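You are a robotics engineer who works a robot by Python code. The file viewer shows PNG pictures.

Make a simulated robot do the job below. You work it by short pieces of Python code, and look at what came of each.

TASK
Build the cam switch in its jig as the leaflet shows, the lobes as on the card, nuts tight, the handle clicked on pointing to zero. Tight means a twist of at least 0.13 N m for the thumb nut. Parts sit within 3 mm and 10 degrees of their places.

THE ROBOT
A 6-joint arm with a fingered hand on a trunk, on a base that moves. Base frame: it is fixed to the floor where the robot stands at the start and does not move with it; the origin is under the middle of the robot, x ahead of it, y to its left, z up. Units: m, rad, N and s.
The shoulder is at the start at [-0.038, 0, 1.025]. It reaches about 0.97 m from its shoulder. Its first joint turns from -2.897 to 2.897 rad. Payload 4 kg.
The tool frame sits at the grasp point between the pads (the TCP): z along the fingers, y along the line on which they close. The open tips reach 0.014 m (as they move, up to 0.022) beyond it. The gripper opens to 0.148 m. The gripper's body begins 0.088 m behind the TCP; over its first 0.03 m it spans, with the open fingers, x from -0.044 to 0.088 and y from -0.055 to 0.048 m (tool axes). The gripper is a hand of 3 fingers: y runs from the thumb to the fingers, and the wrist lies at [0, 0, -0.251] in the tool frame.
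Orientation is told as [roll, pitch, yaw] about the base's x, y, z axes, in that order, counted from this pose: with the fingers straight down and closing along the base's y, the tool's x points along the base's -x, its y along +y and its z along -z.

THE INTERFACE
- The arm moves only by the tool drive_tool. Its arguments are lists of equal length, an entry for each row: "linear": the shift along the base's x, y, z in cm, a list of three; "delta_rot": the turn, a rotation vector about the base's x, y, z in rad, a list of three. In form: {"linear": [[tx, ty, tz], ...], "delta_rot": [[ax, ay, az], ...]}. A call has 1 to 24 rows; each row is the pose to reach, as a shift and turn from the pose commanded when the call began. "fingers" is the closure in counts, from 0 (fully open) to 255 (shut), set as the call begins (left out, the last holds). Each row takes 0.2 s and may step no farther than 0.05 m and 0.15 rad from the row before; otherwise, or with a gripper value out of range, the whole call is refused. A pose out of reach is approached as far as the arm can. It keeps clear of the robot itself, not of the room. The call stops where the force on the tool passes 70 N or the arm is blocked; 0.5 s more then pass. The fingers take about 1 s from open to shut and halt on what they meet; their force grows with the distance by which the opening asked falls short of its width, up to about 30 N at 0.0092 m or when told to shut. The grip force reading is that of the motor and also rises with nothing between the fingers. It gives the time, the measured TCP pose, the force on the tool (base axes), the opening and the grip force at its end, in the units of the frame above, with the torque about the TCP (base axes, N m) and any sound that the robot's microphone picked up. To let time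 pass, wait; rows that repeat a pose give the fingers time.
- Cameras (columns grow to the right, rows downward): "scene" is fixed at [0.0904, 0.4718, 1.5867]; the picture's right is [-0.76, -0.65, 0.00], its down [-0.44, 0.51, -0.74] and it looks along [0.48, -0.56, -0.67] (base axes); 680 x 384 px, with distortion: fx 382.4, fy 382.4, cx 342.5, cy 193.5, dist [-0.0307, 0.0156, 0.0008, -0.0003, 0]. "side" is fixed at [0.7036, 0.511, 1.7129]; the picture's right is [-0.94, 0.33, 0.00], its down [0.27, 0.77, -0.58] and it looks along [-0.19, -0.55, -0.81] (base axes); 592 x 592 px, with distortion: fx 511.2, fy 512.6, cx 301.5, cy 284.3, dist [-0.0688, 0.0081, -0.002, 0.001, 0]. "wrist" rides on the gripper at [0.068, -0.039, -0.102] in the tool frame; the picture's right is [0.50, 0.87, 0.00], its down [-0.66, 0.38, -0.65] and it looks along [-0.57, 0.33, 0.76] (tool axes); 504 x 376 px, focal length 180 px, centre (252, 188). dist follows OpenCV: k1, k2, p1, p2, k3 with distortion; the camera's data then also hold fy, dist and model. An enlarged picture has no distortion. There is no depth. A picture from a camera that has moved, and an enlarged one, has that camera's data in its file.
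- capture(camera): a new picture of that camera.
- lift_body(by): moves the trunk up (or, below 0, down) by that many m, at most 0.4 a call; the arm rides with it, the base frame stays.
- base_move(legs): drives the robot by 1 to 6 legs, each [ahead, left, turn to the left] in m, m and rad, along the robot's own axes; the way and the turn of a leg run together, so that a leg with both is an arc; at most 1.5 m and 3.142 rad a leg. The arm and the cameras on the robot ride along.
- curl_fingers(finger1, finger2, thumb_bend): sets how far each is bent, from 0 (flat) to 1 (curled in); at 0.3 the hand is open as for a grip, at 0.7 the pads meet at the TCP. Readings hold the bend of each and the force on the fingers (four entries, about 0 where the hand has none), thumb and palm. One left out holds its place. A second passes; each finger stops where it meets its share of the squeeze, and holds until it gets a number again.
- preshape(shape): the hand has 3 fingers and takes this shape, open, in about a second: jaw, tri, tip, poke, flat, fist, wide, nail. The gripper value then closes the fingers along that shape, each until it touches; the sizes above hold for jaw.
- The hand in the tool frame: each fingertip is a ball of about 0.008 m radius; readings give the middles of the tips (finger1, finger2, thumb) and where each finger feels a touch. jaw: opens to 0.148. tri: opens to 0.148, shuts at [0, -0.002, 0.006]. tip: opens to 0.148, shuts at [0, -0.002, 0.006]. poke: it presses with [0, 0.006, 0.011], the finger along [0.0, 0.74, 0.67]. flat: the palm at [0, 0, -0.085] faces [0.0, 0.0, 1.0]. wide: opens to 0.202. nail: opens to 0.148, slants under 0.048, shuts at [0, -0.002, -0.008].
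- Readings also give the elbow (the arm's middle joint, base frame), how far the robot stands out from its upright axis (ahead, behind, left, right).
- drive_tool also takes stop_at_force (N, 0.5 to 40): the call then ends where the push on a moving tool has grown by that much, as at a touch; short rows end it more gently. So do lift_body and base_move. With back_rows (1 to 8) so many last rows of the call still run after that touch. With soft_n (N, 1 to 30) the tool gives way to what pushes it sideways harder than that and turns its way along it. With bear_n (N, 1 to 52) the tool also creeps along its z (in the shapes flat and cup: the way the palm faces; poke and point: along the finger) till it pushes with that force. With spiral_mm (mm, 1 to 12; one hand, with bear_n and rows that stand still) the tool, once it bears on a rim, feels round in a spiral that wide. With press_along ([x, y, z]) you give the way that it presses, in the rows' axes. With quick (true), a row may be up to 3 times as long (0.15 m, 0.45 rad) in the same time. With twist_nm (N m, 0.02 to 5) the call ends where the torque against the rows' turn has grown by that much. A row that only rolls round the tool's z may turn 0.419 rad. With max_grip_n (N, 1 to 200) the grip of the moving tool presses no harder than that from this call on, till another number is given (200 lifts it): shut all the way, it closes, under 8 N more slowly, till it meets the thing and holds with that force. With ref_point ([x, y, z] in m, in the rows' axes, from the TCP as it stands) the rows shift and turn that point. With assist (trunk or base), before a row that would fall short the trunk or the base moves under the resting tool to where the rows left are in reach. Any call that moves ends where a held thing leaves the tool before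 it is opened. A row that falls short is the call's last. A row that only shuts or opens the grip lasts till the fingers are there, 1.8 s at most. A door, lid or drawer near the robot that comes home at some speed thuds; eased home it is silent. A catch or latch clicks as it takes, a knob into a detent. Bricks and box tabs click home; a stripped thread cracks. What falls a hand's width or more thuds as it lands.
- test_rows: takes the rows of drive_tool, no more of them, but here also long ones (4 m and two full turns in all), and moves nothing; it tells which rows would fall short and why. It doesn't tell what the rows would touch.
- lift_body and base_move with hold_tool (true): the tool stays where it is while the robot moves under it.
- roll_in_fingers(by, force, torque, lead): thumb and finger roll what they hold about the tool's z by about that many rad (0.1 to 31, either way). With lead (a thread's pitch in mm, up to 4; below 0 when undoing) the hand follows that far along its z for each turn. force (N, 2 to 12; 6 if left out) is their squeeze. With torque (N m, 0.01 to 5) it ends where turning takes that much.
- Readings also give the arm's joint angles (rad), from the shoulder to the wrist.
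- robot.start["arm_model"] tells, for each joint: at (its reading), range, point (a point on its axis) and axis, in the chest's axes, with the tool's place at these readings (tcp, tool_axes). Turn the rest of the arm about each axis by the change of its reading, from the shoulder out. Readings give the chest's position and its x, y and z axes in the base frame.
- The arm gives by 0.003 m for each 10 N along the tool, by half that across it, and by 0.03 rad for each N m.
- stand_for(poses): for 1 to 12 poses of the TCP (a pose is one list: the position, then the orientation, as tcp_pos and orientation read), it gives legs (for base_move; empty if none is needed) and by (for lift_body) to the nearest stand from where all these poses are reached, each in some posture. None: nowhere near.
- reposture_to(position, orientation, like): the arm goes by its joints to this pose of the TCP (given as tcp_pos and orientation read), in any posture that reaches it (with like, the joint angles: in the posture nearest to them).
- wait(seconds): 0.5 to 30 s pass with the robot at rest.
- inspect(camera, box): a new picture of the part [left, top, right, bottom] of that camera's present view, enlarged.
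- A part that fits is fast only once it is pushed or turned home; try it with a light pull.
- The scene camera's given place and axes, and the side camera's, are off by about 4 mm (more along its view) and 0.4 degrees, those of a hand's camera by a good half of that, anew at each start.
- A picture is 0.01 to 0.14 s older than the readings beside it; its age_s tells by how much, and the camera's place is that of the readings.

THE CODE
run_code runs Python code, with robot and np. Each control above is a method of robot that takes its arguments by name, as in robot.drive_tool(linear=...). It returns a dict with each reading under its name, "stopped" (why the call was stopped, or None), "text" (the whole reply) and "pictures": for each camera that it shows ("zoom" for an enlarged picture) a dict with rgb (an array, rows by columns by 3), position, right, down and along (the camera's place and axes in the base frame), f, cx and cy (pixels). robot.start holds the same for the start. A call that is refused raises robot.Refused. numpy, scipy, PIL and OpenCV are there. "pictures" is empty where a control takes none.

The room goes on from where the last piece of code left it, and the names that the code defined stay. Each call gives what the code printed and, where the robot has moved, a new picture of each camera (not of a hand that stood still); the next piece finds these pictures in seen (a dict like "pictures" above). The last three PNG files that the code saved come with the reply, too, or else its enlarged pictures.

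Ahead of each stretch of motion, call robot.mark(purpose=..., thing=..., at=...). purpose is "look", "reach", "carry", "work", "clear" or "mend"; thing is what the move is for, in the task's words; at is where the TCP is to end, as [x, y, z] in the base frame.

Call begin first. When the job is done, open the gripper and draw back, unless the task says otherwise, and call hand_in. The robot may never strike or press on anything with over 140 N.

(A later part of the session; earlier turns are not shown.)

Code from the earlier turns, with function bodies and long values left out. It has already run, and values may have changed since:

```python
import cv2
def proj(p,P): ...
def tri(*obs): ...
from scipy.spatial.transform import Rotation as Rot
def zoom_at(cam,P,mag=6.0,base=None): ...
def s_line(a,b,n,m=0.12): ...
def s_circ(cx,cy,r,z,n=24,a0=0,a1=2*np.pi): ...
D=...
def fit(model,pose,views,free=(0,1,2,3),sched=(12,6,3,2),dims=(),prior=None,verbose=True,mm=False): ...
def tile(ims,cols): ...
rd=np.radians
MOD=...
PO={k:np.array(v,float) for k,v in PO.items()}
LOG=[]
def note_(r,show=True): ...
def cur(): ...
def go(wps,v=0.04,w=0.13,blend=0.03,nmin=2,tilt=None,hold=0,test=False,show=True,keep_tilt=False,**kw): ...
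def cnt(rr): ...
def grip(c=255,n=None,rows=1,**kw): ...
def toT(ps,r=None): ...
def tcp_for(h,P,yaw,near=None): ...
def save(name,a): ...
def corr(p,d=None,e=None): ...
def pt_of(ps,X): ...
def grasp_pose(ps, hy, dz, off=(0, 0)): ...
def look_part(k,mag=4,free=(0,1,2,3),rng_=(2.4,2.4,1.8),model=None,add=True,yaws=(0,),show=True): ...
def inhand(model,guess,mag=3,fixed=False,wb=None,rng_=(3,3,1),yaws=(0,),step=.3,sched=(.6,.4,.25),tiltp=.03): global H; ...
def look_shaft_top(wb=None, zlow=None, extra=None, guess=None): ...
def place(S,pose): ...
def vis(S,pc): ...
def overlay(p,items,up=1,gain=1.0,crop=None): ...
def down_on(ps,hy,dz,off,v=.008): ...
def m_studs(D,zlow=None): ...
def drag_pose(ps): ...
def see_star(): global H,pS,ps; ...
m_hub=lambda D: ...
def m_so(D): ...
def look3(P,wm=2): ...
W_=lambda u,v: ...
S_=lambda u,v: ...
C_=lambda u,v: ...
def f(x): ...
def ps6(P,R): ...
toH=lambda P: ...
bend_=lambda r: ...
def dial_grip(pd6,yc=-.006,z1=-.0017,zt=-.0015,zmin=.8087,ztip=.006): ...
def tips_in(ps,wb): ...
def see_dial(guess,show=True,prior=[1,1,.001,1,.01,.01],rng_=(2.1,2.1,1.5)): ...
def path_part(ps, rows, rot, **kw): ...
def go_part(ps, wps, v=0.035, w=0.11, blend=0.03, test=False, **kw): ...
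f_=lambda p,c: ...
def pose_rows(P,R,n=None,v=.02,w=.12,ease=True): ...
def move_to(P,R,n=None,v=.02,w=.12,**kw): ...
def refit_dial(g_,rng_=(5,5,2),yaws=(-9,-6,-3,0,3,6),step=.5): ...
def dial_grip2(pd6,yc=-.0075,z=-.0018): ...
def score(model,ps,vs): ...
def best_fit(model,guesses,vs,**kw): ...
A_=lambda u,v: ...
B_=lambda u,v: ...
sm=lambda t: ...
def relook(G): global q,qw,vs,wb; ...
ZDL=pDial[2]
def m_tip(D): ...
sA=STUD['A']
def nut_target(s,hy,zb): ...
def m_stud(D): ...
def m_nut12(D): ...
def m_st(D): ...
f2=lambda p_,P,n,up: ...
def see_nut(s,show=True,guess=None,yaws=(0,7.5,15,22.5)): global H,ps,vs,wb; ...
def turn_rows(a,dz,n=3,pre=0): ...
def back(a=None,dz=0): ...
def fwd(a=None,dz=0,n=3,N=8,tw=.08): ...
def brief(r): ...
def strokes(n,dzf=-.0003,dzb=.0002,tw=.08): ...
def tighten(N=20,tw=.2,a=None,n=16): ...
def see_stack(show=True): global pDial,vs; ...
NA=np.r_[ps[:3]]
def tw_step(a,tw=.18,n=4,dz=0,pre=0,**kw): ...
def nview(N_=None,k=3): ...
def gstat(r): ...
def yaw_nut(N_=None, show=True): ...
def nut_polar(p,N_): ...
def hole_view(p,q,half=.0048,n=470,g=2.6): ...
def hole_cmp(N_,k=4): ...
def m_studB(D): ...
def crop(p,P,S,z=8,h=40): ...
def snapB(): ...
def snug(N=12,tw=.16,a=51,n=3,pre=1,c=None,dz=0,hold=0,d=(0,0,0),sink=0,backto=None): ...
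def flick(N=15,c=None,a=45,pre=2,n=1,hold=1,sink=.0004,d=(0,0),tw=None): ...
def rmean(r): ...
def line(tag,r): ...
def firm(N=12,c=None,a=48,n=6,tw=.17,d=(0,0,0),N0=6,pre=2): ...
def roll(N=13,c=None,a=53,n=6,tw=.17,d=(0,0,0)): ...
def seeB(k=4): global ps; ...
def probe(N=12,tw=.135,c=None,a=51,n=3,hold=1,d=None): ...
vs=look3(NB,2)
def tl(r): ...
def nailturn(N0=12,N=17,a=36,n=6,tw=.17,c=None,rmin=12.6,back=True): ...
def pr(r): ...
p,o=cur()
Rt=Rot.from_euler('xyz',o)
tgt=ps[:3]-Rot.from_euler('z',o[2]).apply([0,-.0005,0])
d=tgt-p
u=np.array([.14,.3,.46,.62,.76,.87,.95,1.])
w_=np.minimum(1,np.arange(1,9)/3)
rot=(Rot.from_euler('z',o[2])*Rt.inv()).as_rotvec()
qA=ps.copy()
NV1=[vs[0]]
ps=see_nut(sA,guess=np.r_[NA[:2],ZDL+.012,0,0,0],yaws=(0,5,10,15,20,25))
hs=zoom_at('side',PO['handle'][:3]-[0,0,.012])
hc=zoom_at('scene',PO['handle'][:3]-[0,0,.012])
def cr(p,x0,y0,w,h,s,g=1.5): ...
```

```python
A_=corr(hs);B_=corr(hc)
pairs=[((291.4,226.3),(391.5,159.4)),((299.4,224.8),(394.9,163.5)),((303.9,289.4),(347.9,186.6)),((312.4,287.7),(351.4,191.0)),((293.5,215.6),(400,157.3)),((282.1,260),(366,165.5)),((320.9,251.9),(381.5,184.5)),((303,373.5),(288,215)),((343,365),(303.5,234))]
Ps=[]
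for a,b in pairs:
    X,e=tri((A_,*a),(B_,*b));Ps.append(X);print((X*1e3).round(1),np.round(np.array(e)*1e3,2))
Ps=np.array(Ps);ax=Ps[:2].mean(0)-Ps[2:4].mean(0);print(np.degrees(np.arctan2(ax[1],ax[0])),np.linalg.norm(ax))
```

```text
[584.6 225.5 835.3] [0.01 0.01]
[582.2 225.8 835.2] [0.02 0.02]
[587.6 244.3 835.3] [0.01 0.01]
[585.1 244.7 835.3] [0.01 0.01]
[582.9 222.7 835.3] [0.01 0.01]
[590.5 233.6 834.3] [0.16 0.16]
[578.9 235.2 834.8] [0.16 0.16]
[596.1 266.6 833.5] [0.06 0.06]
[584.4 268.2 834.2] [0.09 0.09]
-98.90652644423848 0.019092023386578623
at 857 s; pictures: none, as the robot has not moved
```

```python
D.update(h_r=.022,h_s=.012,h_t=.025,h_w=.006,h_b=.015,h_R=.0112,h_z=.016,h_H=.031,h_a=.002,h_e=.021,h_sw=.00125,h_c=.0007)
def wn(S,n1,n2): 
    n1=np.broadcast_to(np.array(n1,float),(len(S),3));n2=np.broadcast_to(np.array(n2,float),(len(S),3));return np.hstack([S,n1,n2])
def m_handle(D,parts='sbh'):
    up=[0,0,1];out=[]
    if 's' in parts:
        a,e,w=D['h_a'],D['h_e'],D['h_sw']
        for s in (1,-1): out.append(wn(s_line([a,s*w,0],[e,s*w,0],14,.06),up,up))
        for x in (a,e): out.append(wn(s_line([x,-w,0],[x,w,0],4,.3),up,up))
    if 'b' in parts:
        V=np.array([[-D['h_r'],-D['h_w']],[D['h_s'],-D['h_w']],[D['h_t'],0],[D['h_s'],D['h_w']],[-D['h_r'],D['h_w']]])
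        for i,n in zip(range(5),(16,8,8,16,6)):
            a,b=V[i],V[(i+1)%5];t=(b-a)/np.linalg.norm(b-a);nn=np.array([t[1],-t[0],0])
            out.append(wn(s_line([*a,-D['h_c']],[*b,-D['h_c']],n,.18 if n<10 else .08),-nn,-nn))      # top edge: only where it is a silhouette
            out.append(wn(s_line([*a,-D['h_b']],[*b,-D['h_b']],n,.18 if n<10 else .08),nn,nn))         # bottom edge of a side that is seen
    if 'h' in parts:
        S=s_circ(0,0,D['h_R'],-D['h_z'],40);S=S[abs(S[:,1])>.0065];out.append(wn(S,up,up))
        S=s_circ(0,0,D['h_R'],-D['h_H'],40);nn=np.c_[S[:,:2]/D['h_R'],np.zeros(len(S))];out.append(wn(S,nn,nn))
    return np.vstack(out)
ph=np.array([.5867,.2465,.8353,rd(-98.9)])
ph=fit(lambda D:m_handle(D,'s'),ph,[hs,hc],sched=(4,2))
def ov(ph,vv,crops):
    out=[]
    for p,(x0,y0,w,h,s) in zip(vv,crops):
        im=cr(p,x0,y0,w,h,s);S=place(m_handle(D),ph);S=S[vis(S,corr(p))]
        for u,v in proj(corr(p),S[:,:3]): cv2.circle(im,(int((u-x0)*s),int((v-y0)*s)),2,(0,255,255),-1)
        out.append(im)
    return tile(out,len(out))
CR=[(230,190,140,210,4.5),(260,120,170,150,6.3)]
save('a.png',ov(ph,[hs,hc],CR))
```

```text
pose [0.5867 0.2464 0.8354] yaw [-98.98] n 72 inl 1.0 med 0.09 {}
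at 857 s; pictures: a.png
```

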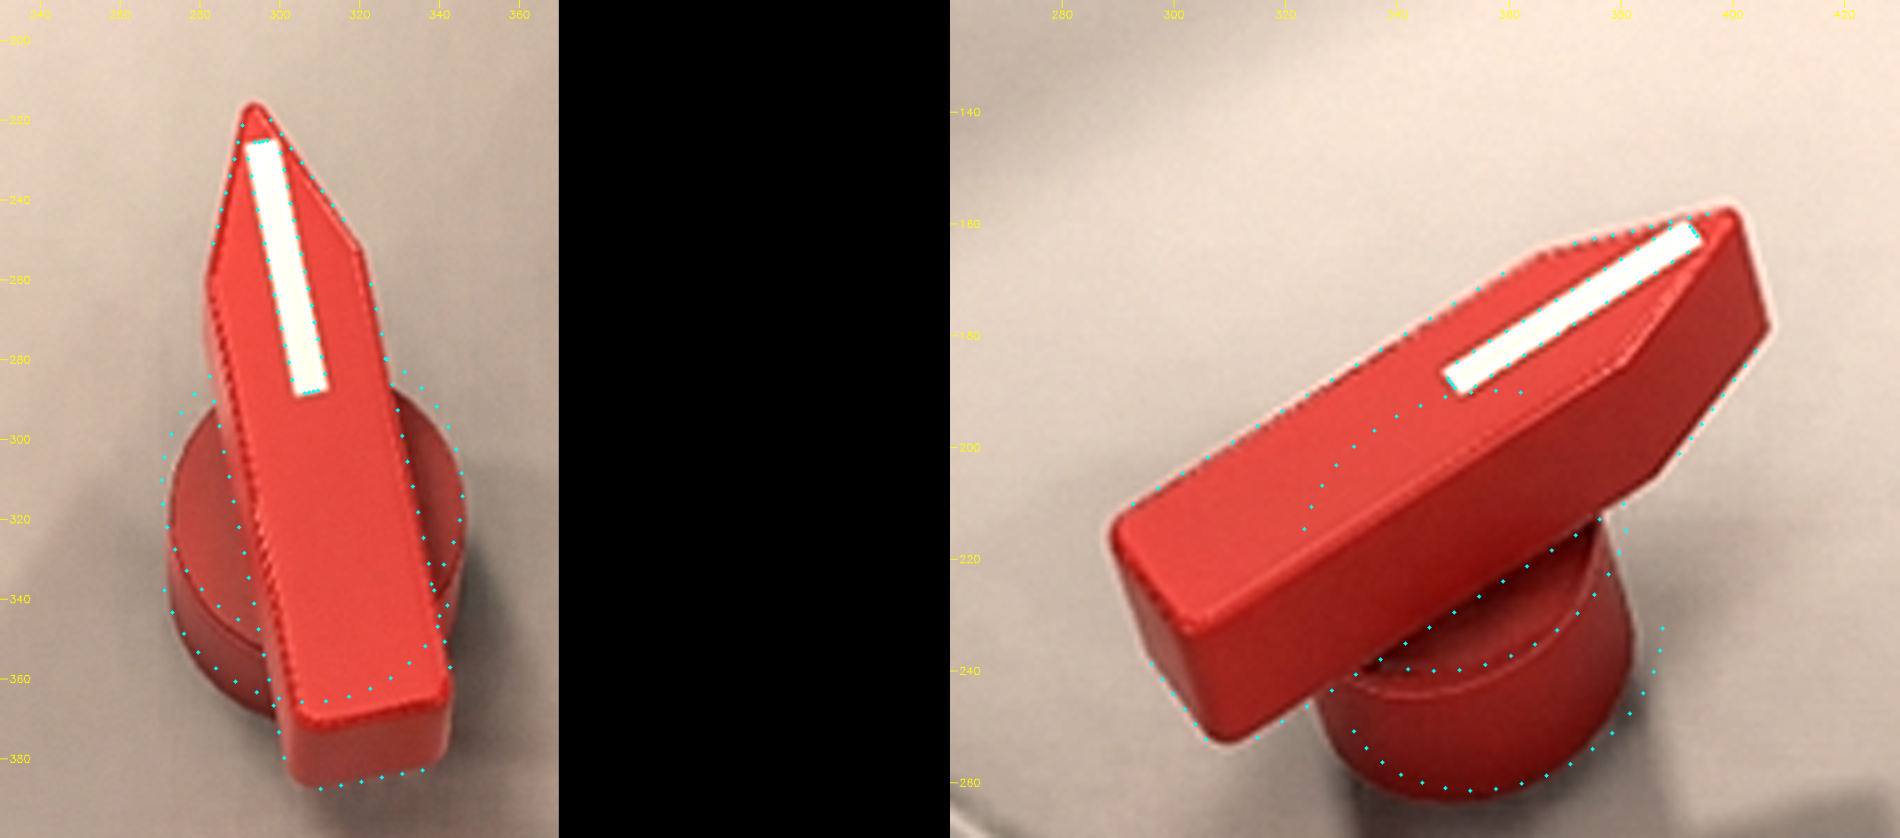

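```python
D.update(h_r=.020,h_s=.014,h_t=.027,h_a=.004,h_e=.023,h_b=.014,h_R=.011)
ph[:3]=pt_of(ph,[-.002,0,0])
ph,d=fit(m_handle,ph,[hs,hc],sched=(3,2,1.5),dims=('h_r','h_s','h_t','h_w','h_b','h_R','h_z','h_H','h_a','h_e','h_sw'))
D.update(d);save('a.png',ov(ph,[hs,hc],CR))
```

```text
pose [0.587  0.2483 0.8354] yaw [-99.03] n 241 inl 0.95 med 0.22 {'h_r': np.float64(0.01998), 'h_s': np.float64(0.01392), 'h_t': np.float64(0.02759), 'h_w': np.float64(0.0059), 'h_b': np.float64(0.01449), 'h_R': np.float64(0.01105), 'h_z': np.float64(0.01617), 'h_H': np.float64(0.03069), 'h_a': np.float64(0.00391), 'h_e': np.float64(0.023), 'h_sw': np.float64(0.00125)}
at 857 s; pictures: a.png
```

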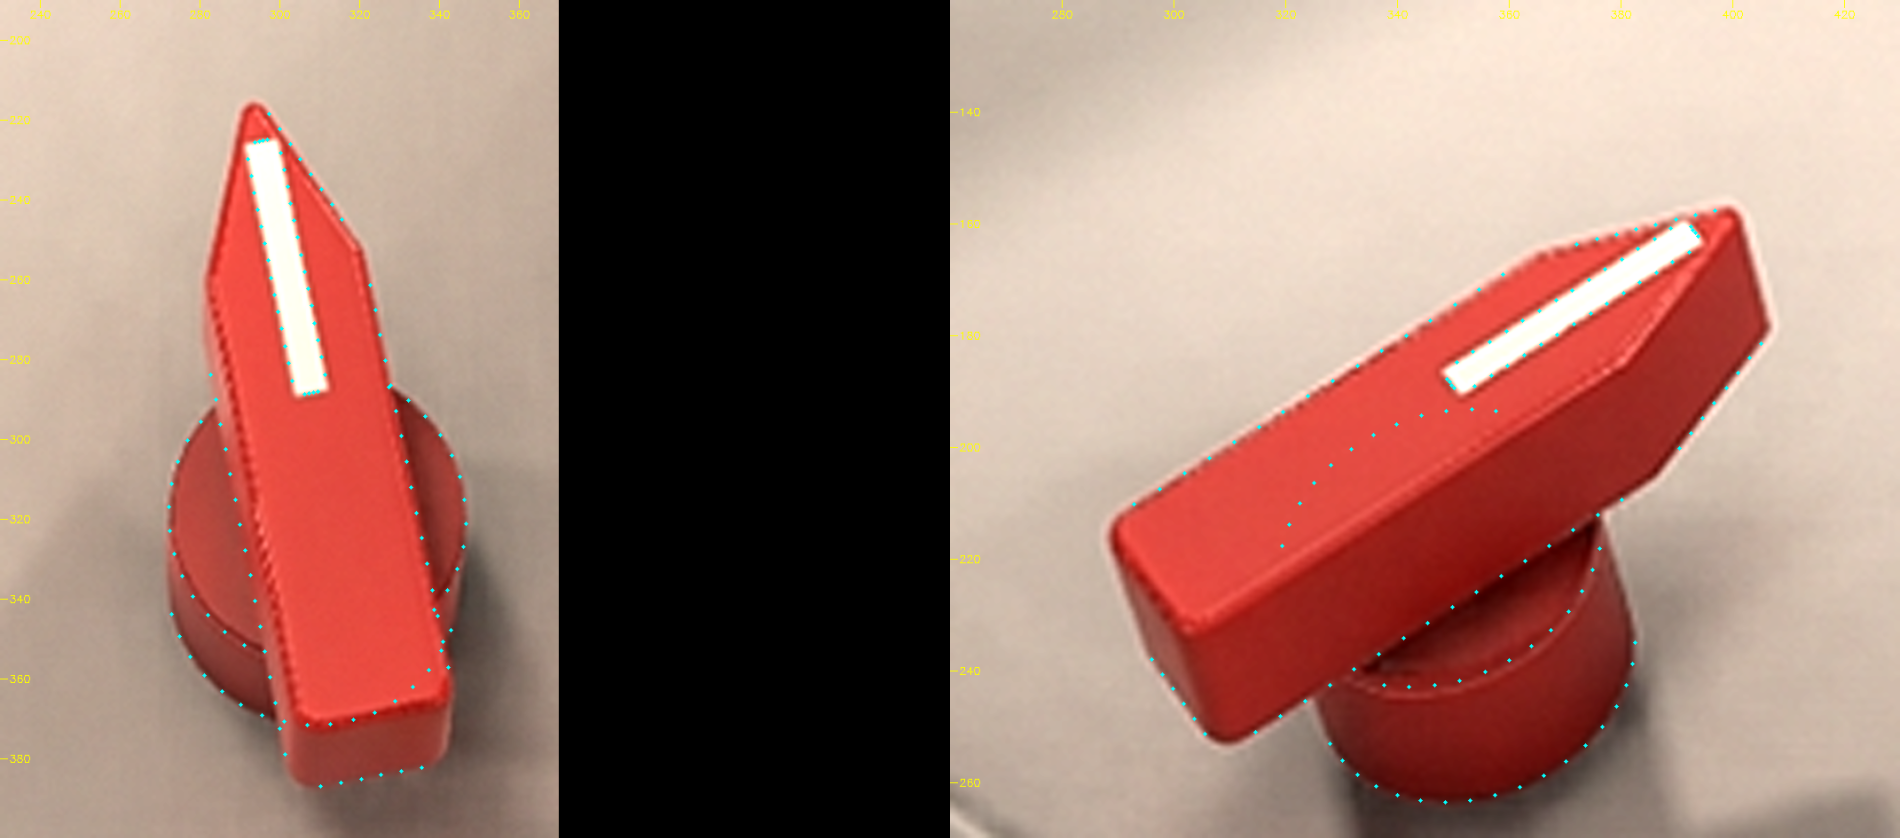

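```python
PO['handle']=ph.copy();MOD['handle']=m_handle
prev=0
for r in LOG:
    f=r['finger forces'];s=f[0]+f[1]+f[4]
    if s>3 and prev<1 and r['clock']<480:
        T=np.array(r['fingertips']);print(r['clock'],r.get('shape'),np.round(r['tcp_pos'],3),'r',(np.hypot(T[:,0],T[:,1])*1e3).round(1),'z',(T[:,2]*1e3).round(1),'ff',[f[i] for i in(0,1,4)],'gf',r['grip_force'],'touch',[None if c is None else tuple(np.round(np.array(c)*1e3,1).tolist()) for c in (r.get('touch') or [])])
    prev=s
```

```text
11.8 jaw [ 0.636 -0.417  0.82 ] r [37.3 39.3 34.9] z [5.9 5.6 5.7] ff [9.0, 9.1, 8.4] gf 12.2 touch [(27.3, 18.1, 5.3), (-27.4, 18.7, 5.6), (-0.4, -29.9, 6.0)]
32.6 jaw [ 0.405 -0.547  0.903] r [ 9.1 10.8 10.1] z [4.5 5.1 4.8] ff [9.4, 11.1, 9.1] gf 14.0 touch [(2.9, 3.2, 5.2), (-5.5, 3.4, 4.8), (-0.1, -4.9, 5.1)]
79.4 jaw [0.679 0.238 0.82 ] r [16.1 15.5 14.8] z [5.1 5.8 6.5] ff [4.1, 3.4, 3.8] gf 5.7 touch [(8.4, 5.4, 6.6), (-7.5, 7.7, 5.9), (1.0, -9.1, 6.4)]
84.4 jaw [0.66  0.234 0.82 ] r [14.3 15.7 14.3] z [5.5 6.  4.7] ff [7.0, 7.4, 6.9] gf 7.8 touch [(7.3, 5.2, 6.0), (-8.8, 5.2, 5.5), (0.2, -8.9, 4.2)]
109.7 jaw [0.55  0.122 0.818] r [ 9.5 10.3 12.9] z [4.5 2.7 5. ] ff [2.5, 2.0, 4.3] gf 6.0 touch [(8.1, -0.3, 5.9), (-8.3, 0.2, 5.1), (0.0, -7.8, 6.1)]
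132.2 jaw [0.579 0.179 0.819] r [10.2 11.1 13.2] z [3.7 4.3 5.9] ff [2.2, 2.6, 4.7] gf 4.0 touch [(7.7, -0.1, 6.4), (-7.9, 0.8, 5.7), (0.5, -6.7, 7.1)]
151.5 jaw [ 0.597 -0.336  0.82 ] r [38.9 37.6 19.6] z [4.4 4.7 5.8] ff [9.8, 9.1, 8.8] gf 11.4 touch [(28.9, 18.5, 4.6), (-26.4, 16.8, 4.8), (0.5, -13.8, 5.0)]
173.0 jaw [0.673 0.162 0.819] r [15.5 15.7 16.3] z [4.8 6.2 6.5] ff [4.2, 4.1, 4.0] gf 8.3 touch [(8.8, 4.8, 5.0), (-6.5, 4.8, 5.7), (-1.0, -8.6, 5.7)]
187.7 jaw [0.551 0.085 0.819] r [ 9.8 10.1 12.8] z [4.4 3.3 4.2] ff [1.9, 1.7, 3.4] gf 3.7 touch [(6.8, 0.4, 5.8), (-8.3, -0.2, 6.4), (-0.1, -7.5, 6.8)]
193.0 jaw [0.552 0.083 0.818] r [10.5 10.4 13.2] z [4.2 4.6 5.5] ff [2.0, 2.6, 7.5] gf 4.5 touch [(7.6, 0.1, 4.4), (-7.7, 0.2, 5.9), (-0.3, -10.6, 9.5)]
209.4 jaw [0.579 0.106 0.818] r [10.7 10.4 13.3] z [3.7 3.9 6.2] ff [2.0, 2.4, 6.3] gf 5.0 touch [(7.4, 0.3, 6.1), (-7.6, 0.2, 5.9), (0.3, -9.8, 8.7)]
230.8 jaw [ 0.668 -0.344  0.821] r [37.3 39.6 18.4] z [6.  6.2 4.7] ff [7.7, 7.8, 7.4] gf 12.1 touch [(28.3, 17.9, 6.0), (-28.1, 18.9, 6.1), (0.3, -11.5, 4.8)]
250.1 jaw [0.611 0.084 0.819] r [14.5 15.3 15.7] z [5.7 5.5 4.4] ff [5.8, 4.7, 4.7] gf 6.2 touch [(8.0, 4.1, 7.1), (-8.7, 4.4, 6.4), (0.2, -10.2, 5.0)]
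266.2 jaw [0.594 0.042 0.818] r [ 9.3  9.5 13.5] z [3.8 4.1 4.9] ff [2.3, 2.4, 5.0] gf 5.7 touch [(7.2, -0.2, 4.9), (-7.3, -0.2, 4.6), (0.1, -10.0, 7.3)]
287.5 jaw [0.536 0.228 0.819] r [ 8.7  9.8 13.9] z [4.1 4.2 6.2] ff [3.1, 3.1, 8.0] gf 5.4 touch [(5.8, 0.7, 4.9), (-6.4, 0.9, 5.8), (0.1, -9.7, 8.7)]
326.8 nail [0.638 0.182 0.802] r [16.7 17.6 18.4] z [-8.8 -9.4 -9.1] ff [3.8, 2.8, 2.8] gf 4.8 touch [(11.1, 5.0, -5.6), (-9.5, 6.5, -5.5), (-0.2, -12.4, -5.7)]
349.1 tip [ 0.478 -0.68   0.815] r [38.  37.1  3.7] z [4.6 6.5 4.5] ff [6.0, 5.9, 1.9] gf 11.2 touch [(28.0, 17.9, 5.2), (-27.6, 18.0, 5.2), (1.3, 2.5, 4.4)]
362.1 fingers [ 0.501 -0.7    0.817] r [39.4 40.2 10.1] z [5.7 6.5 6.2] ff [1.6, 1.8, 0.0] gf 2.1 touch [(27.8, 19.4, 5.8), (-29.4, 20.1, 8.8), None]
409.0 tip [ 0.702 -0.303  0.821] r [38.4 40.1 39.5] z [6.1 6.4 5.8] ff [5.1, 5.2, 6.3] gf 6.1 touch [(29.9, 15.9, 5.7), (-29.6, 16.2, 6.5), (0.2, -33.3, 6.3)]
442.2 tip [ 0.866 -0.141  0.906] r [14.9 14.3 14.4] z [5.1 5.3 5. ] ff [6.5, 6.3, 7.2] gf 5.5 touch [(9.5, 2.6, 4.5), (-7.0, 2.9, 5.2), (0.0, -8.2, 5.8)]
444.8 tip [ 0.866 -0.141  0.907] r [14.8 13.6 15.2] z [5.8 5.4 5.6] ff [7.5, 5.4, 7.6] gf 5.3 touch [(8.1, 4.0, 5.5), (-6.2, 6.1, 4.8), (1.0, -8.9, 5.3)]
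447.7 tip [ 0.866 -0.141  0.906] r [14.3 13.6 14.5] z [5.7 5.3 5.5] ff [8.3, 6.7, 7.4] gf 8.9 touch [(8.0, 4.3, 6.1), (-7.4, 4.8, 4.9), (1.1, -8.4, 6.3)]
450.2 tip [ 0.864 -0.14   0.905] r [14.3 14.  13.7] z [6.  5.2 4.5] ff [7.3, 6.8, 6.9] gf 8.5 touch [(8.1, 5.0, 6.6), (-7.3, 4.1, 5.1), (-0.3, -8.0, 5.0)]
452.8 tip [ 0.865 -0.14   0.905] r [14.2 13.9 14.3] z [4.9 4.8 4.7] ff [7.0, 6.5, 6.0] gf 7.9 touch [(7.1, 4.7, 4.5), (-7.8, 3.2, 4.8), (-1.4, -8.0, 5.0)]
455.6 tip [ 0.865 -0.14   0.905] r [14.6 13.3 13.8] z [5.1 4.3 4.7] ff [7.2, 6.0, 5.4] gf 5.5 touch [(8.0, 4.9, 5.6), (-7.7, 4.7, 4.6), (-0.5, -7.5, 4.9)]
458.7 tip [ 0.865 -0.14   0.906] r [14.7 14.2 14. ] z [5.9 5.3 6.5] ff [6.4, 6.5, 6.1] gf 5.7 touch [(7.9, 5.1, 6.2), (-8.6, 4.2, 5.8), (-1.3, -9.1, 5.9)]
461.7 tip [ 0.866 -0.14   0.906] r [14.6 15.4 13.7] z [5.4 6.4 4.7] ff [6.9, 7.0, 6.9] gf 8.1 touch [(7.9, 3.5, 5.7), (-6.6, 4.6, 6.2), (0.3, -9.2, 5.0)]
465.1 tip [ 0.867 -0.14   0.905] r [14.3 13.6 14.8] z [6.2 6.5 4.9] ff [4.5, 5.1, 4.3] gf 5.8 touch [(8.2, 3.4, 6.0), (-7.6, 2.5, 5.9), (-0.1, -9.0, 4.9)]
468.6 tip [ 0.866 -0.14   0.904] r [14.2 14.2 14.3] z [5.8 5.4 4.8] ff [7.0, 6.2, 6.6] gf 5.6 touch [(7.9, 2.8, 6.3), (-8.6, 3.0, 4.7), (-0.1, -8.9, 5.4)]
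471.6 tip [ 0.866 -0.14   0.905] r [13.7 14.8 13.7] z [6.3 5.1 4.9] ff [6.8, 6.2, 6.9] gf 5.6 touch [(7.6, 2.7, 6.1), (-7.8, 3.0, 5.2), (0.5, -8.6, 4.9)]
474.6 tip [ 0.866 -0.14   0.905] r [14.6 13.3 15.3] z [6.1 4.6 5.4] ff [6.7, 5.4, 6.5] gf 5.7 touch [(7.5, 2.3, 6.1), (-7.7, 3.3, 5.4), (0.2, -9.1, 5.2)]
477.5 tip [ 0.866 -0.139  0.905] r [14.1 13.8 13.5] z [5.9 4.9 6.1] ff [6.9, 6.0, 7.0] gf 5.7 touch [(8.4, 2.7, 5.9), (-6.6, 4.0, 5.2), (0.6, -8.9, 5.7)]
at 857 s; pictures: none, as the robot has not moved
```

```python
p,o=cur();hy=ph[3];OFF=(.003,-.005);g=grasp_pose(ph,hy,.0068,OFF);print(g)
robot.mark(purpose='reach',thing='red handle',at=g[:3].tolist())
r=go([[p[0],p[1],0.938,o[2]],[0.72,-0.02,0.94,rd(-95)],[g[0],g[1],0.90,hy],[g[0],g[1],0.872,hy]],v=.035,blend=.02,hold=1)
if not r['stopped']:
    note_(robot.preshape(shape='jaw'))
    ps,v=look_part('handle',mag=4)
```

```text
[ 0.59239814  0.25051291  0.83455889 -1.7284068 ]
t 860.7 tcp [0.59, 0.2516, 0.8707] rpy [  0.17  -0.23 -99.29] F [-0.3, 0.1, 0.2] M [0.01, 0.0, 0.03] w 0.0264 gf 0.0 ff [0.1, 0.0, 0.0, 0.1, 0.0, 0.1] 
  tips [[0.0176, 0.0108, -0.0083], [-0.0195, 0.0099, -0.0078], [-0.0007, -0.0206, -0.0093]] q [-0.92, 0.925, 0.0, 1.19, -0.134, 0.953, 1.159] STOP: None
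  >> joints allow a turn about the tool's z of: [1.745, -4.014]
t 861.6 tcp [0.5902, 0.2515, 0.8708] rpy [  0.17  -0.11 -99.18] F [-0.1, 1.4, -0.5] M [-0.01, 0.01, -0.03] w 0.1411 gf 0.0 ff [0.2, 0.0, 0.1, 0.0, 0.0, 0.0] 
  tips [[0.0697, 0.0403, 0.0065], [-0.0691, 0.0417, 0.0059], [0.0002, -0.0812, 0.0056]] q [-0.92, 0.923, 0.0, 1.192, -0.134, 0.951, 1.159] STOP: None
pose [0.5853 0.2483 0.8354] yaw [-98.91] n 118 inl 0.87 med 0.37 {}
handle seen - stored mm [-1.72 -0.08  0.02] tcp(pic) [0.5909 0.2509 0.8721]
at 862 s; pictures: scene, wrist, side, a.png
```

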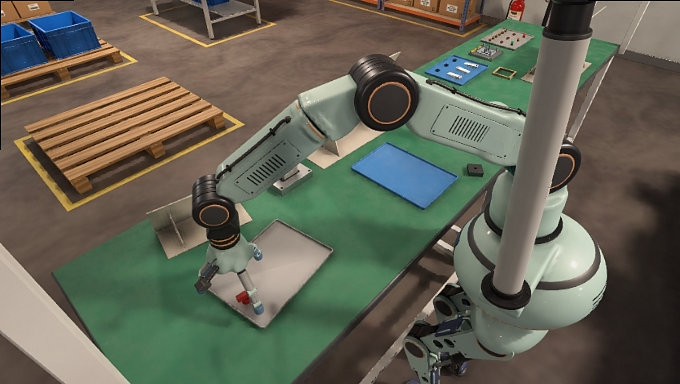

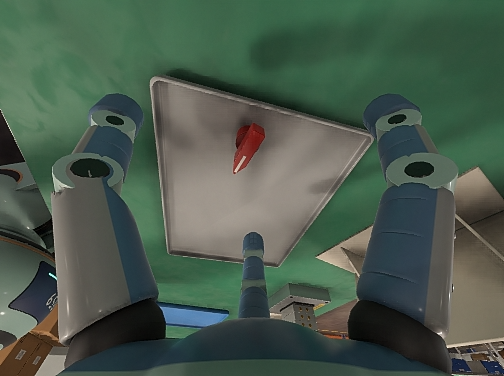

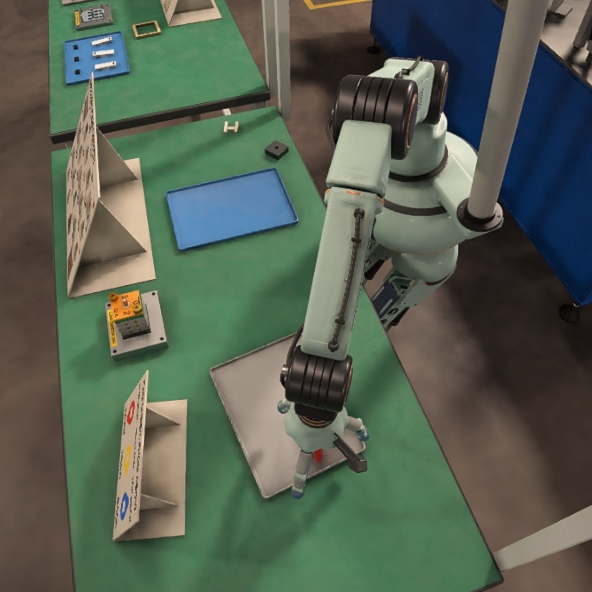

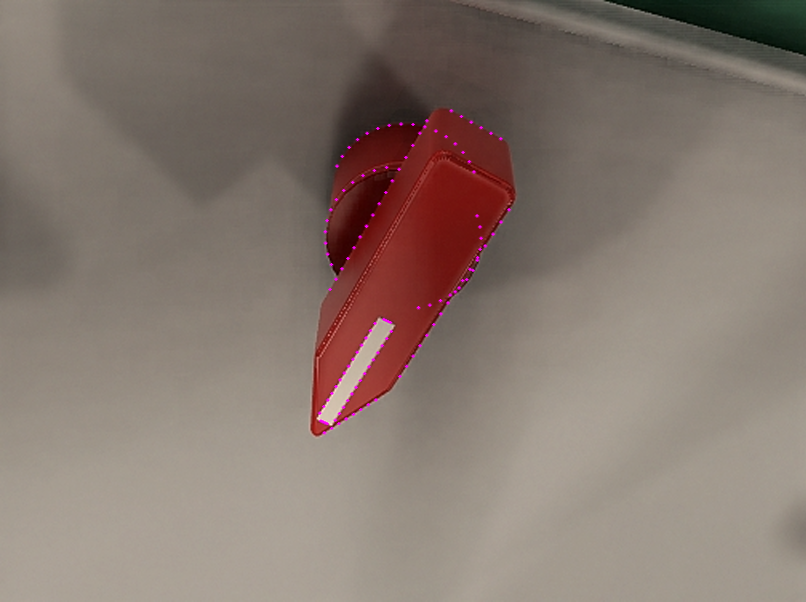

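```python
pS,ims=look_shaft_top(None,zlow=ZDL+.002);save('b.png',tile(ims,2))
phw=ps.copy()
r=down_on(phw,phw[3],.0068,OFF) if False else None
g=grasp_pose(phw,phw[3],.0068,OFF);p,o=cur();print(g,p)
r=go([[g[0],g[1],p[2]-(p[2]-g[2])*.45,g[3]],g],v=.008,blend=.003,hold=1,fingers=cnt(.028),max_grip_n=6)
ps,v=look_part('handle',mag=3);H=toT(ps);print('in hand',(H[0]*1e3).round(2),np.degrees(H[1].as_euler('xyz')).round(1))
```

```text
shaft top - jig mm [0.19 0.36] yaw 0.18
[ 0.59067633  0.25044145  0.83458261 -1.72622483] [0.59085192 0.2509449  0.87214449]
t 863.9 tcp [0.5904, 0.25, 0.8341] rpy [ -0.34   0.11 -98.72] F [0.3, -0.7, -0.1] M [-0.03, -0.04, 0.01] w 0.0449 gf 5.9 ff [0.0, 0.0, 0.1, 0.0, 0.0, 0.0] 
  tips [[0.0216, 0.0121, 0.005], [-0.0222, 0.0126, 0.0045], [-0.0006, -0.0334, 0.0053]] q [-0.909, 0.983, 0.0, 1.187, -0.129, 0.894, 1.141] STOP: None
  >> joints allow a turn about the tool's z of: [1.745, -4.014]
pose [0.5847 0.249  0.8345] yaw [-98.89] n 109 inl 0.94 med 0.28 {}
handle seen - stored mm [-2.29  0.63 -0.88] tcp(pic) [0.5907 0.2509 0.8341]
in hand [ 2.81 -5.64  0.39] [ 0.3 -0.1 -0.2]
at 864 s; pictures: scene, wrist, side, b.png, a.png
```

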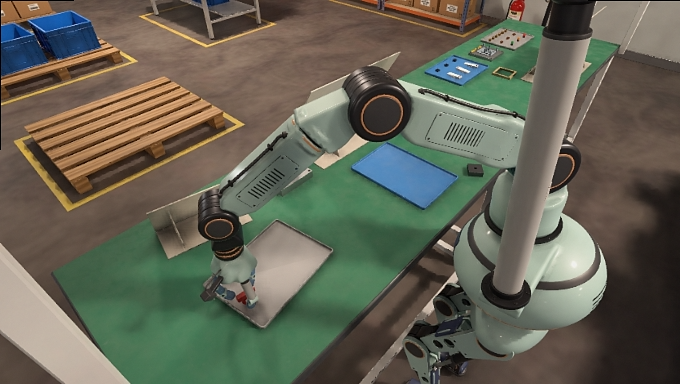

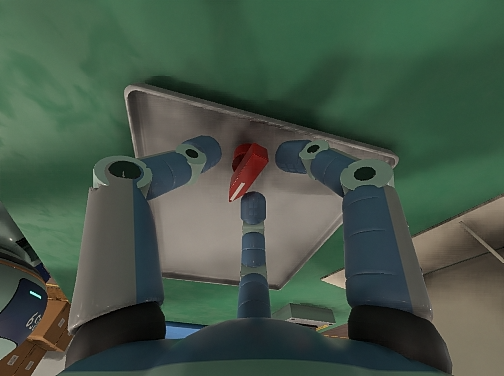

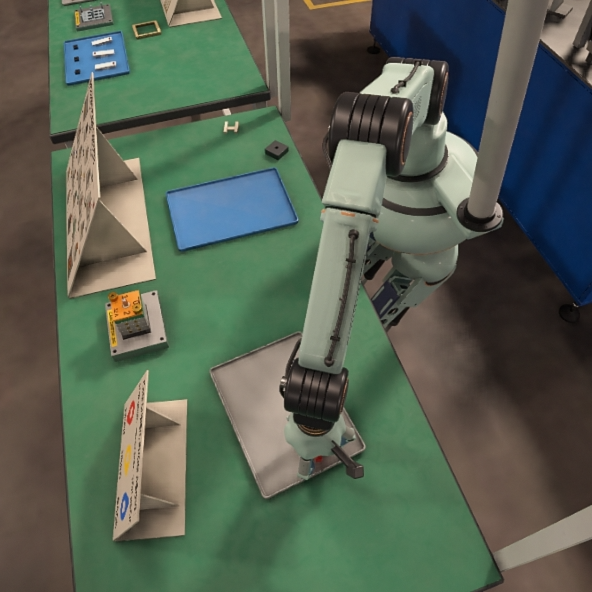

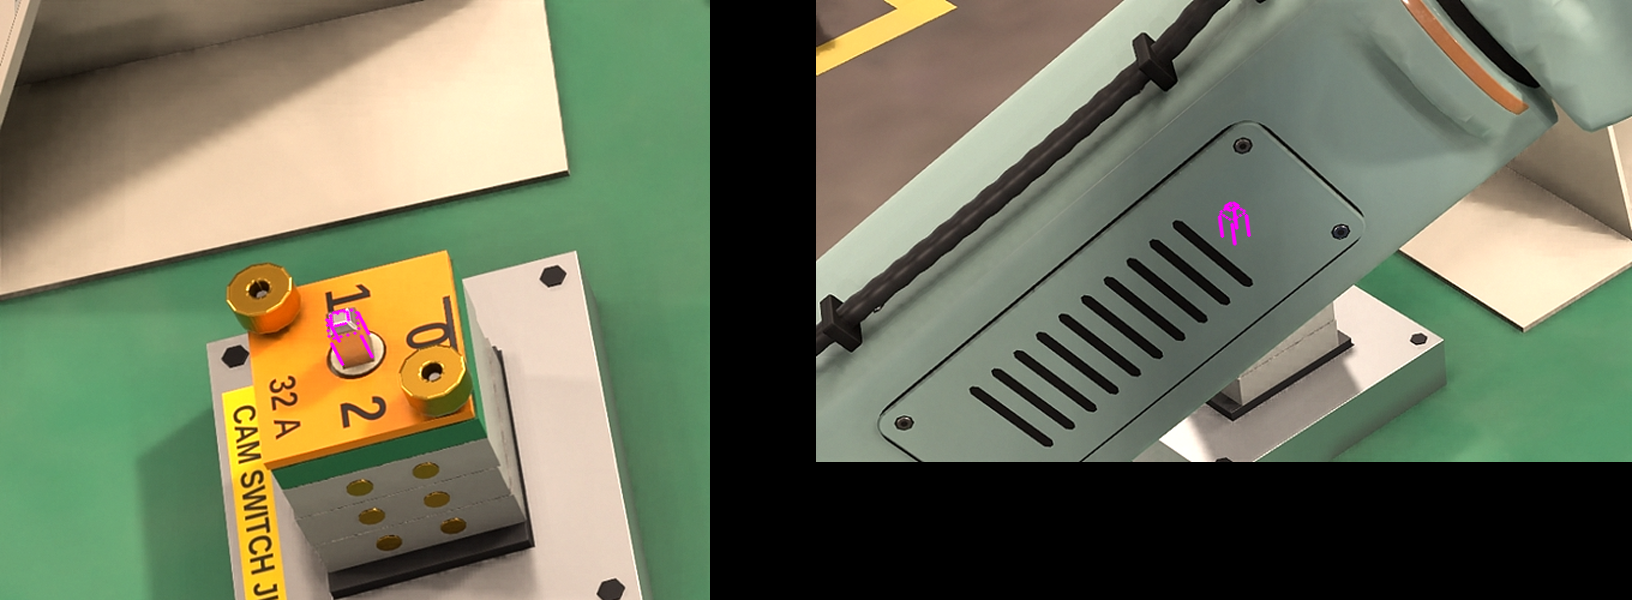

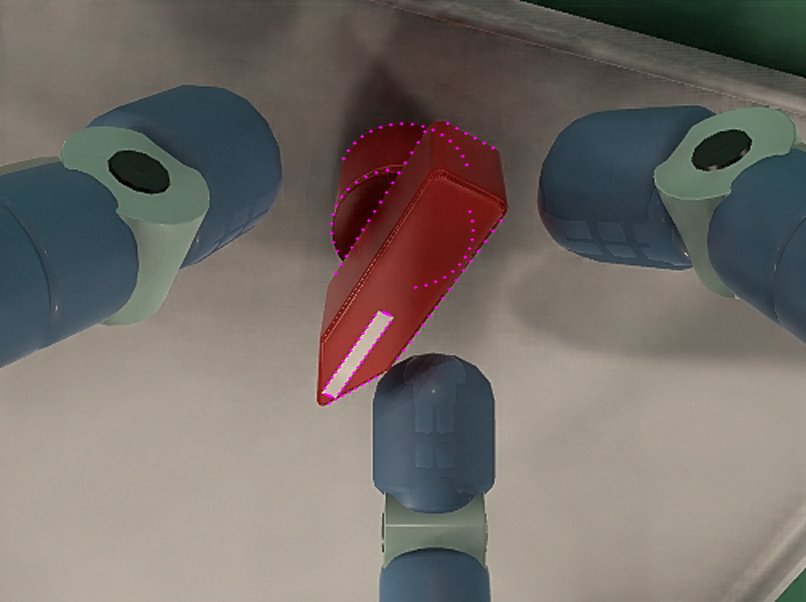

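```python
for r in LOG:
    if 70<r['clock']<135 or 165<r['clock']<195 or 436<r['clock']<444:
        T=np.array(r['fingertips']);f=r['finger forces'];print(r['clock'],r.get('shape'),np.round(r['tcp_pos'],3),'r',(np.hypot(T[:,0],T[:,1])*1e3).round(1),'w',r['grip_width'],'gf',r['grip_force'],'ff',[f[i] for i in(0,1,4)])
```

```text
74.1 jaw [0.679 0.235 0.848] r [20.4 20.3 20.9] w 0.0255 gf 0.0 ff [0.1, 0.0, 0.1]
77.0 jaw [0.68  0.234 0.849] r [20.4 20.3 20.9] w 0.0255 gf 0.1 ff [0.0, 0.0, 0.0]
78.5 jaw [0.679 0.238 0.819] r [20.4 20.3 20.9] w 0.0255 gf 0.0 ff [0.0, 0.0, 0.0]
79.4 jaw [0.679 0.238 0.82 ] r [16.1 15.5 14.8] w 0.0162 gf 5.7 ff [4.1, 3.4, 3.8]
80.9 jaw [0.659 0.234 0.82 ] r [16.1 14.7 14.8] w 0.0146 gf 4.7 ff [5.1, 3.9, 4.6]
82.0 jaw [0.66  0.234 0.82 ] r [21.7 22.  22.3] w 0.0275 gf 0.0 ff [0.2, 0.1, 0.0]
83.3 jaw [0.66  0.234 0.82 ] r [21.7 22.  22.3] w 0.0274 gf 0.1 ff [0.1, 0.0, 0.0]
84.4 jaw [0.66  0.234 0.82 ] r [14.3 15.7 14.3] w 0.0158 gf 7.8 ff [7.0, 7.4, 6.9]
88.5 jaw [ 0.848 -0.117  0.924] r [13.3 15.7 14.3] w 0.0158 gf 8.1 ff [7.1, 7.7, 6.0]
93.5 jaw [ 0.847 -0.119  0.86 ] r [14.  16.6 14.3] w 0.017 gf 8.1 ff [7.8, 7.3, 7.1]
94.5 jaw [ 0.847 -0.119  0.86 ] r [17.8 19.9 20.3] w 0.0259 gf 0.1 ff [0.1, 0.2, 0.0]
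95.6 jaw [ 0.845 -0.116  0.865] r [21.6 21.2 22.2] w 0.0292 gf 0.1 ff [0.0, 0.0, 0.1]
96.9 jaw [ 0.846 -0.118  0.927] r [21.9 21.2 23. ] w 0.0291 gf 0.1 ff [0.0, 0.1, 0.0]
101.9 jaw [0.546 0.118 0.847] r [19.1 19.5 19.2] w 0.0234 gf 0.1 ff [0.0, 0.0, 0.0]
103.4 jaw [0.548 0.122 0.819] r [19.1 19.5 19.2] w 0.0234 gf 0.0 ff [0.0, 0.0, 0.1]
104.1 jaw [0.547 0.12  0.821] r [19.1 19.5 19.2] w 0.0234 gf 0.0 ff [0.0, 0.0, 0.0]
105.4 fingers [0.547 0.12  0.821] r [17.  16.9 12.8] w 0.0102 gf 1.4 ff [0.6, 0.6, 1.4]
106.3 fingers [0.549 0.12  0.821] r [16.3 15.5 11.7] w 0.0089 gf 6.0 ff [2.6, 2.6, 7.5]
107.6 jaw [0.549 0.119 0.819] r [16.  16.1 17.3] w 0.0252 gf 0.6 ff [0.0, 0.0, 0.0]
108.4 jaw [0.55  0.122 0.818] r [17.8 18.6 17.9] w 0.0226 gf 0.0 ff [0.0, 0.0, 0.1]
109.7 jaw [0.55  0.122 0.818] r [ 9.5 10.3 12.9] w 0.015 gf 6.0 ff [2.5, 2.0, 4.3]
114.8 jaw [ 0.828 -0.115  0.928] r [ 9.8  9.1 12.9] w 0.0129 gf 6.3 ff [2.5, 2.2, 4.0]
118.9 jaw [ 0.827 -0.117  0.863] r [ 9.8  9.1 12.9] w 0.0129 gf 6.0 ff [2.4, 2.1, 4.0]
120.9 jaw [ 0.828 -0.117  0.857] r [ 9.8  9.1 12.9] w 0.0129 gf 6.2 ff [3.2, 2.3, 4.0]
121.9 jaw [ 0.828 -0.117  0.857] r [11.2 10.9 15. ] w 0.0172 gf 0.0 ff [0.0, 0.4, 0.0]
123.3 jaw [ 0.827 -0.116  0.927] r [17.7 17.3 16.7] w 0.0197 gf 0.1 ff [0.0, 0.0, 0.1]
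128.1 jaw [0.625 0.106 0.889] r [19.8 19.4 19.2] w 0.0238 gf 0.1 ff [0.0, 0.0, 0.0]
129.8 jaw [0.582 0.176 0.836] r [19.8 19.4 19.2] w 0.0238 gf 0.0 ff [0.1, 0.0, 0.0]
130.9 jaw [0.579 0.179 0.819] r [19.8 19.4 19.2] w 0.0238 gf 0.0 ff [0.1, 0.0, 0.1]
132.2 jaw [0.579 0.179 0.819] r [10.2 11.1 13.2] w 0.0126 gf 4.0 ff [2.2, 2.6, 4.7]
166.4 jaw [0.683 0.18  0.835] r [19.1 20.9 19.6] w 0.0259 gf 0.0 ff [0.0, 0.0, 0.0]
167.2 jaw [0.683 0.179 0.822] r [19.1 20.9 19.6] w 0.0259 gf 0.1 ff [0.0, 0.1, 0.0]
168.6 jaw [0.672 0.159 0.819] r [19.1 20.9 19.6] w 0.0259 gf 0.0 ff [0.1, 0.0, 0.0]
169.3 jaw [0.664 0.157 0.82 ] r [19.1 20.9 19.6] w 0.0259 gf 0.0 ff [0.1, 0.0, 0.0]
171.3 jaw [0.674 0.158 0.818] r [19.1 20.9 19.6] w 0.0259 gf 0.0 ff [0.1, 0.0, 0.0]
172.1 jaw [0.673 0.162 0.82 ] r [19.1 20.9 19.6] w 0.0259 gf 0.1 ff [0.1, 0.0, 0.0]
173.0 jaw [0.673 0.162 0.819] r [15.5 15.7 16.3] w 0.016 gf 8.3 ff [4.2, 4.1, 4.0]
176.1 jaw [ 0.846 -0.12   0.926] r [15.5 15.3 14.2] w 0.0163 gf 7.7 ff [6.0, 6.5, 5.7]
180.4 jaw [ 0.846 -0.117  0.872] r [13.3 11.6 11.7] w 0.0156 gf 7.7 ff [4.7, 5.0, 4.8]
181.5 jaw [ 0.846 -0.118  0.876] r [19.4 19.1 21.2] w 0.025 gf 0.1 ff [0.0, 0.0, 0.0]
182.7 jaw [ 0.846 -0.118  0.925] r [21.7 20.3 20.6] w 0.0273 gf 0.1 ff [0.1, 0.0, 0.0]
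185.5 jaw [0.55  0.083 0.837] r [19.5 19.  19.3] w 0.0236 gf 0.2 ff [0.0, 0.1, 0.0]
186.6 jaw [0.551 0.085 0.819] r [19.5 19.  19.3] w 0.0236 gf 0.1 ff [0.0, 0.1, 0.0]
187.7 jaw [0.551 0.085 0.819] r [ 9.8 10.1 12.8] w 0.0138 gf 3.7 ff [1.9, 1.7, 3.4]
188.8 jaw [0.549 0.085 0.835] r [6.8 8.1 9.3] w 0.0082 gf 5.4 ff [0.0, 0.1, 0.0]
189.5 jaw [0.549 0.085 0.835] r [19.9 19.  20.3] w 0.0226 gf 0.0 ff [0.0, 0.0, 0.1]
191.9 jaw [0.551 0.083 0.819] r [19.9 19.  20.3] w 0.0235 gf 0.2 ff [0.0, 0.1, 0.0]
193.0 jaw [0.552 0.083 0.818] r [10.5 10.4 13.2] w 0.0126 gf 4.5 ff [2.0, 2.6, 7.5]
194.1 jaw [0.551 0.083 0.835] r [10.3  9.2 13.2] w 0.0117 gf 5.2 ff [2.2, 2.4, 4.3]
439.2 tip [ 0.866 -0.141  0.906] r [19.4 18.7 18.3] w 0.0224 gf 0.2 ff [0.0, 0.1, 0.1]
440.3 tip [ 0.867 -0.14   0.906] r [19.8 19.6 20. ] w 0.0237 gf 0.0 ff [0.1, 0.0, 0.0]
442.2 tip [ 0.866 -0.141  0.906] r [14.9 14.3 14.4] w 0.0149 gf 5.5 ff [6.5, 6.3, 7.2]
443.3 tip [ 0.866 -0.139  0.906] r [18.3 18.7 19.4] w 0.0223 gf 0.0 ff [0.0, 0.1, 0.0]
at 864 s; pictures: none, as the robot has not moved
```

```python
r=note_(robot.wait(seconds=.5));gstat(r)
ps,v=look_part('handle',mag=3);H=toT(ps);print('in hand',(H[0]*1e3).round(2),np.degrees(H[1].as_euler('xyz')).round(1))
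```

```text
t 864.4 tcp [0.5903, 0.2501, 0.8342] rpy [ -0.34   0.11 -98.72] F [-0.3, 0.5, -0.1] M [0.01, -0.03, 0.02] w 0.0403 gf 0.0 ff [0.1, 0.0, 0.1, 0.0, 0.0, 0.0] 
  tips [[0.0229, 0.0133, 0.006], [-0.0244, 0.0127, 0.0048], [0.0004, -0.0292, 0.0058]] q [-0.909, 0.983, 0.0, 1.187, -0.127, 0.894, 1.141] STOP: None
  >> mean force: [-0.01, -0.18, 0.07]
   r [26.5 27.5 29.2] z [6.  4.8 5.8] bend [0.6, 0.6, 0.59]
pose [0.5847 0.249  0.8345] yaw [-98.91] n 110 inl 0.93 med 0.24 {}
handle seen - stored mm [-2.26  0.71 -0.91] tcp(pic) [0.5907 0.251  0.8341]
in hand [ 2.84 -5.62  0.38] [ 0.3 -0.1 -0.2]
at 864 s; pictures: scene, wrist, side, a.png
```

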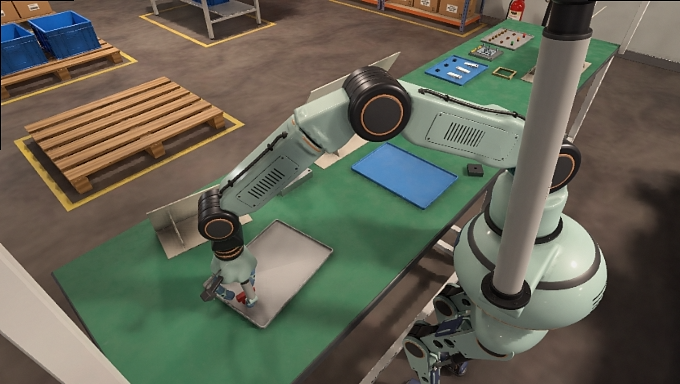

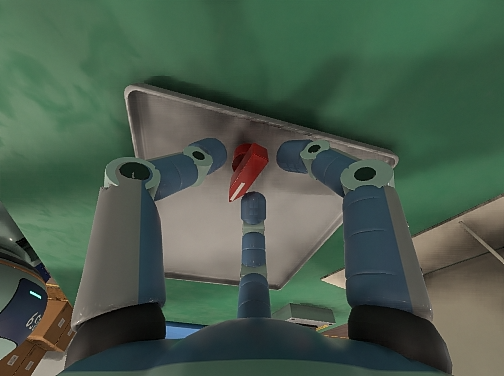

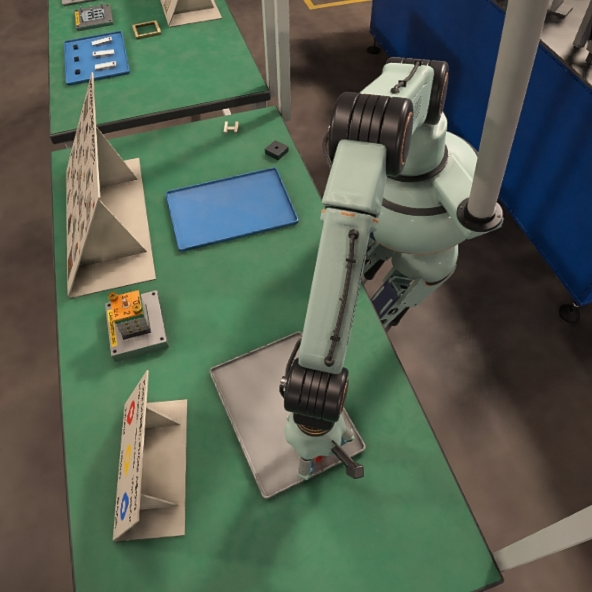

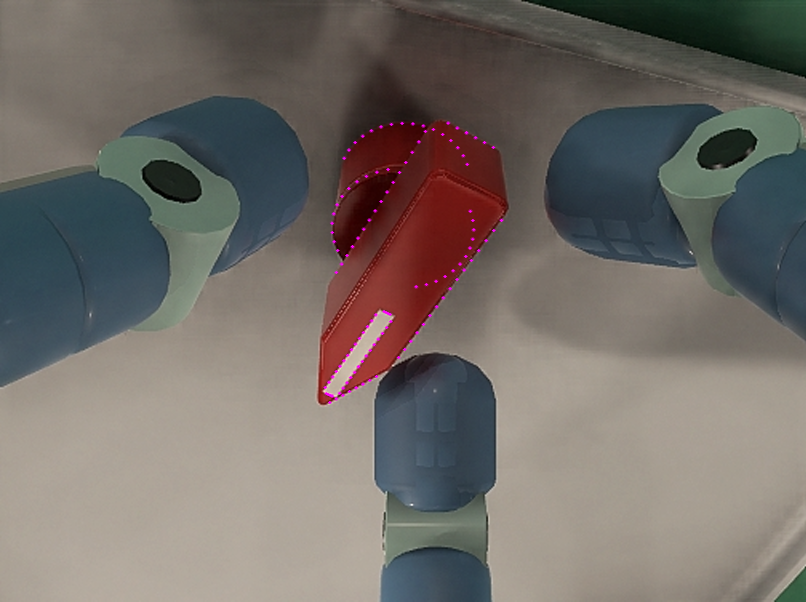

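```python
robot.mark(purpose='reach',thing='red handle (grip)',at=cur()[0].tolist())
r=grip(cnt(.0115),7);gstat(r);tl(r)
ps,vs=inhand(m_handle,ps,mag=3);save('a.png',overlay(vs[0],[place(m_handle(D),ps)],2,1.5))
```

```text
t 865.5 tcp [0.5903, 0.2501, 0.8341] rpy [ -0.34   0.11 -98.72] F [-0.3, -0.1, 0.2] M [-0.01, 0.01, -0.02] w 0.0185 gf 7.1 ff [3.2, 3.2, 0.0, 0.0, 6.4, 0.1] 
  tips [[0.009, 0.0059, 0.0037], [-0.0094, 0.0077, 0.0041], [-0.0003, -0.016, 0.0047]] q [-0.909, 0.983, 0.0, 1.187, -0.127, 0.894, 1.141] STOP: None
  >> mean force: [0.04, 0.35, 0.1] | touch: [[0.0088, 0.0008, 0.0043], [-0.0103, 0.0014, 0.0066], [-0.0001, -0.0102, 0.0046]] | joints allow a turn about the tool's z of: [1.745, -4.014]
   r [10.8 12.2 16. ] z [3.7 4.1 4.7] bend [0.7, 0.69, 0.65]
     touch r,z [(8.8, 4.3), (10.4, 6.6), (10.2, 4.6)] M [-0.01, 0.01, -0.02]
pose [0.5845 0.249  0.8363] yaw [-98.18   0.51  -4.4 ] n 107 inl 0.93 med 0.31 {}
in hand mm [ 2.9  -5.89  2.33] [4.5  0.97 0.61]
at 865 s; pictures: scene, wrist, side, a.png
```

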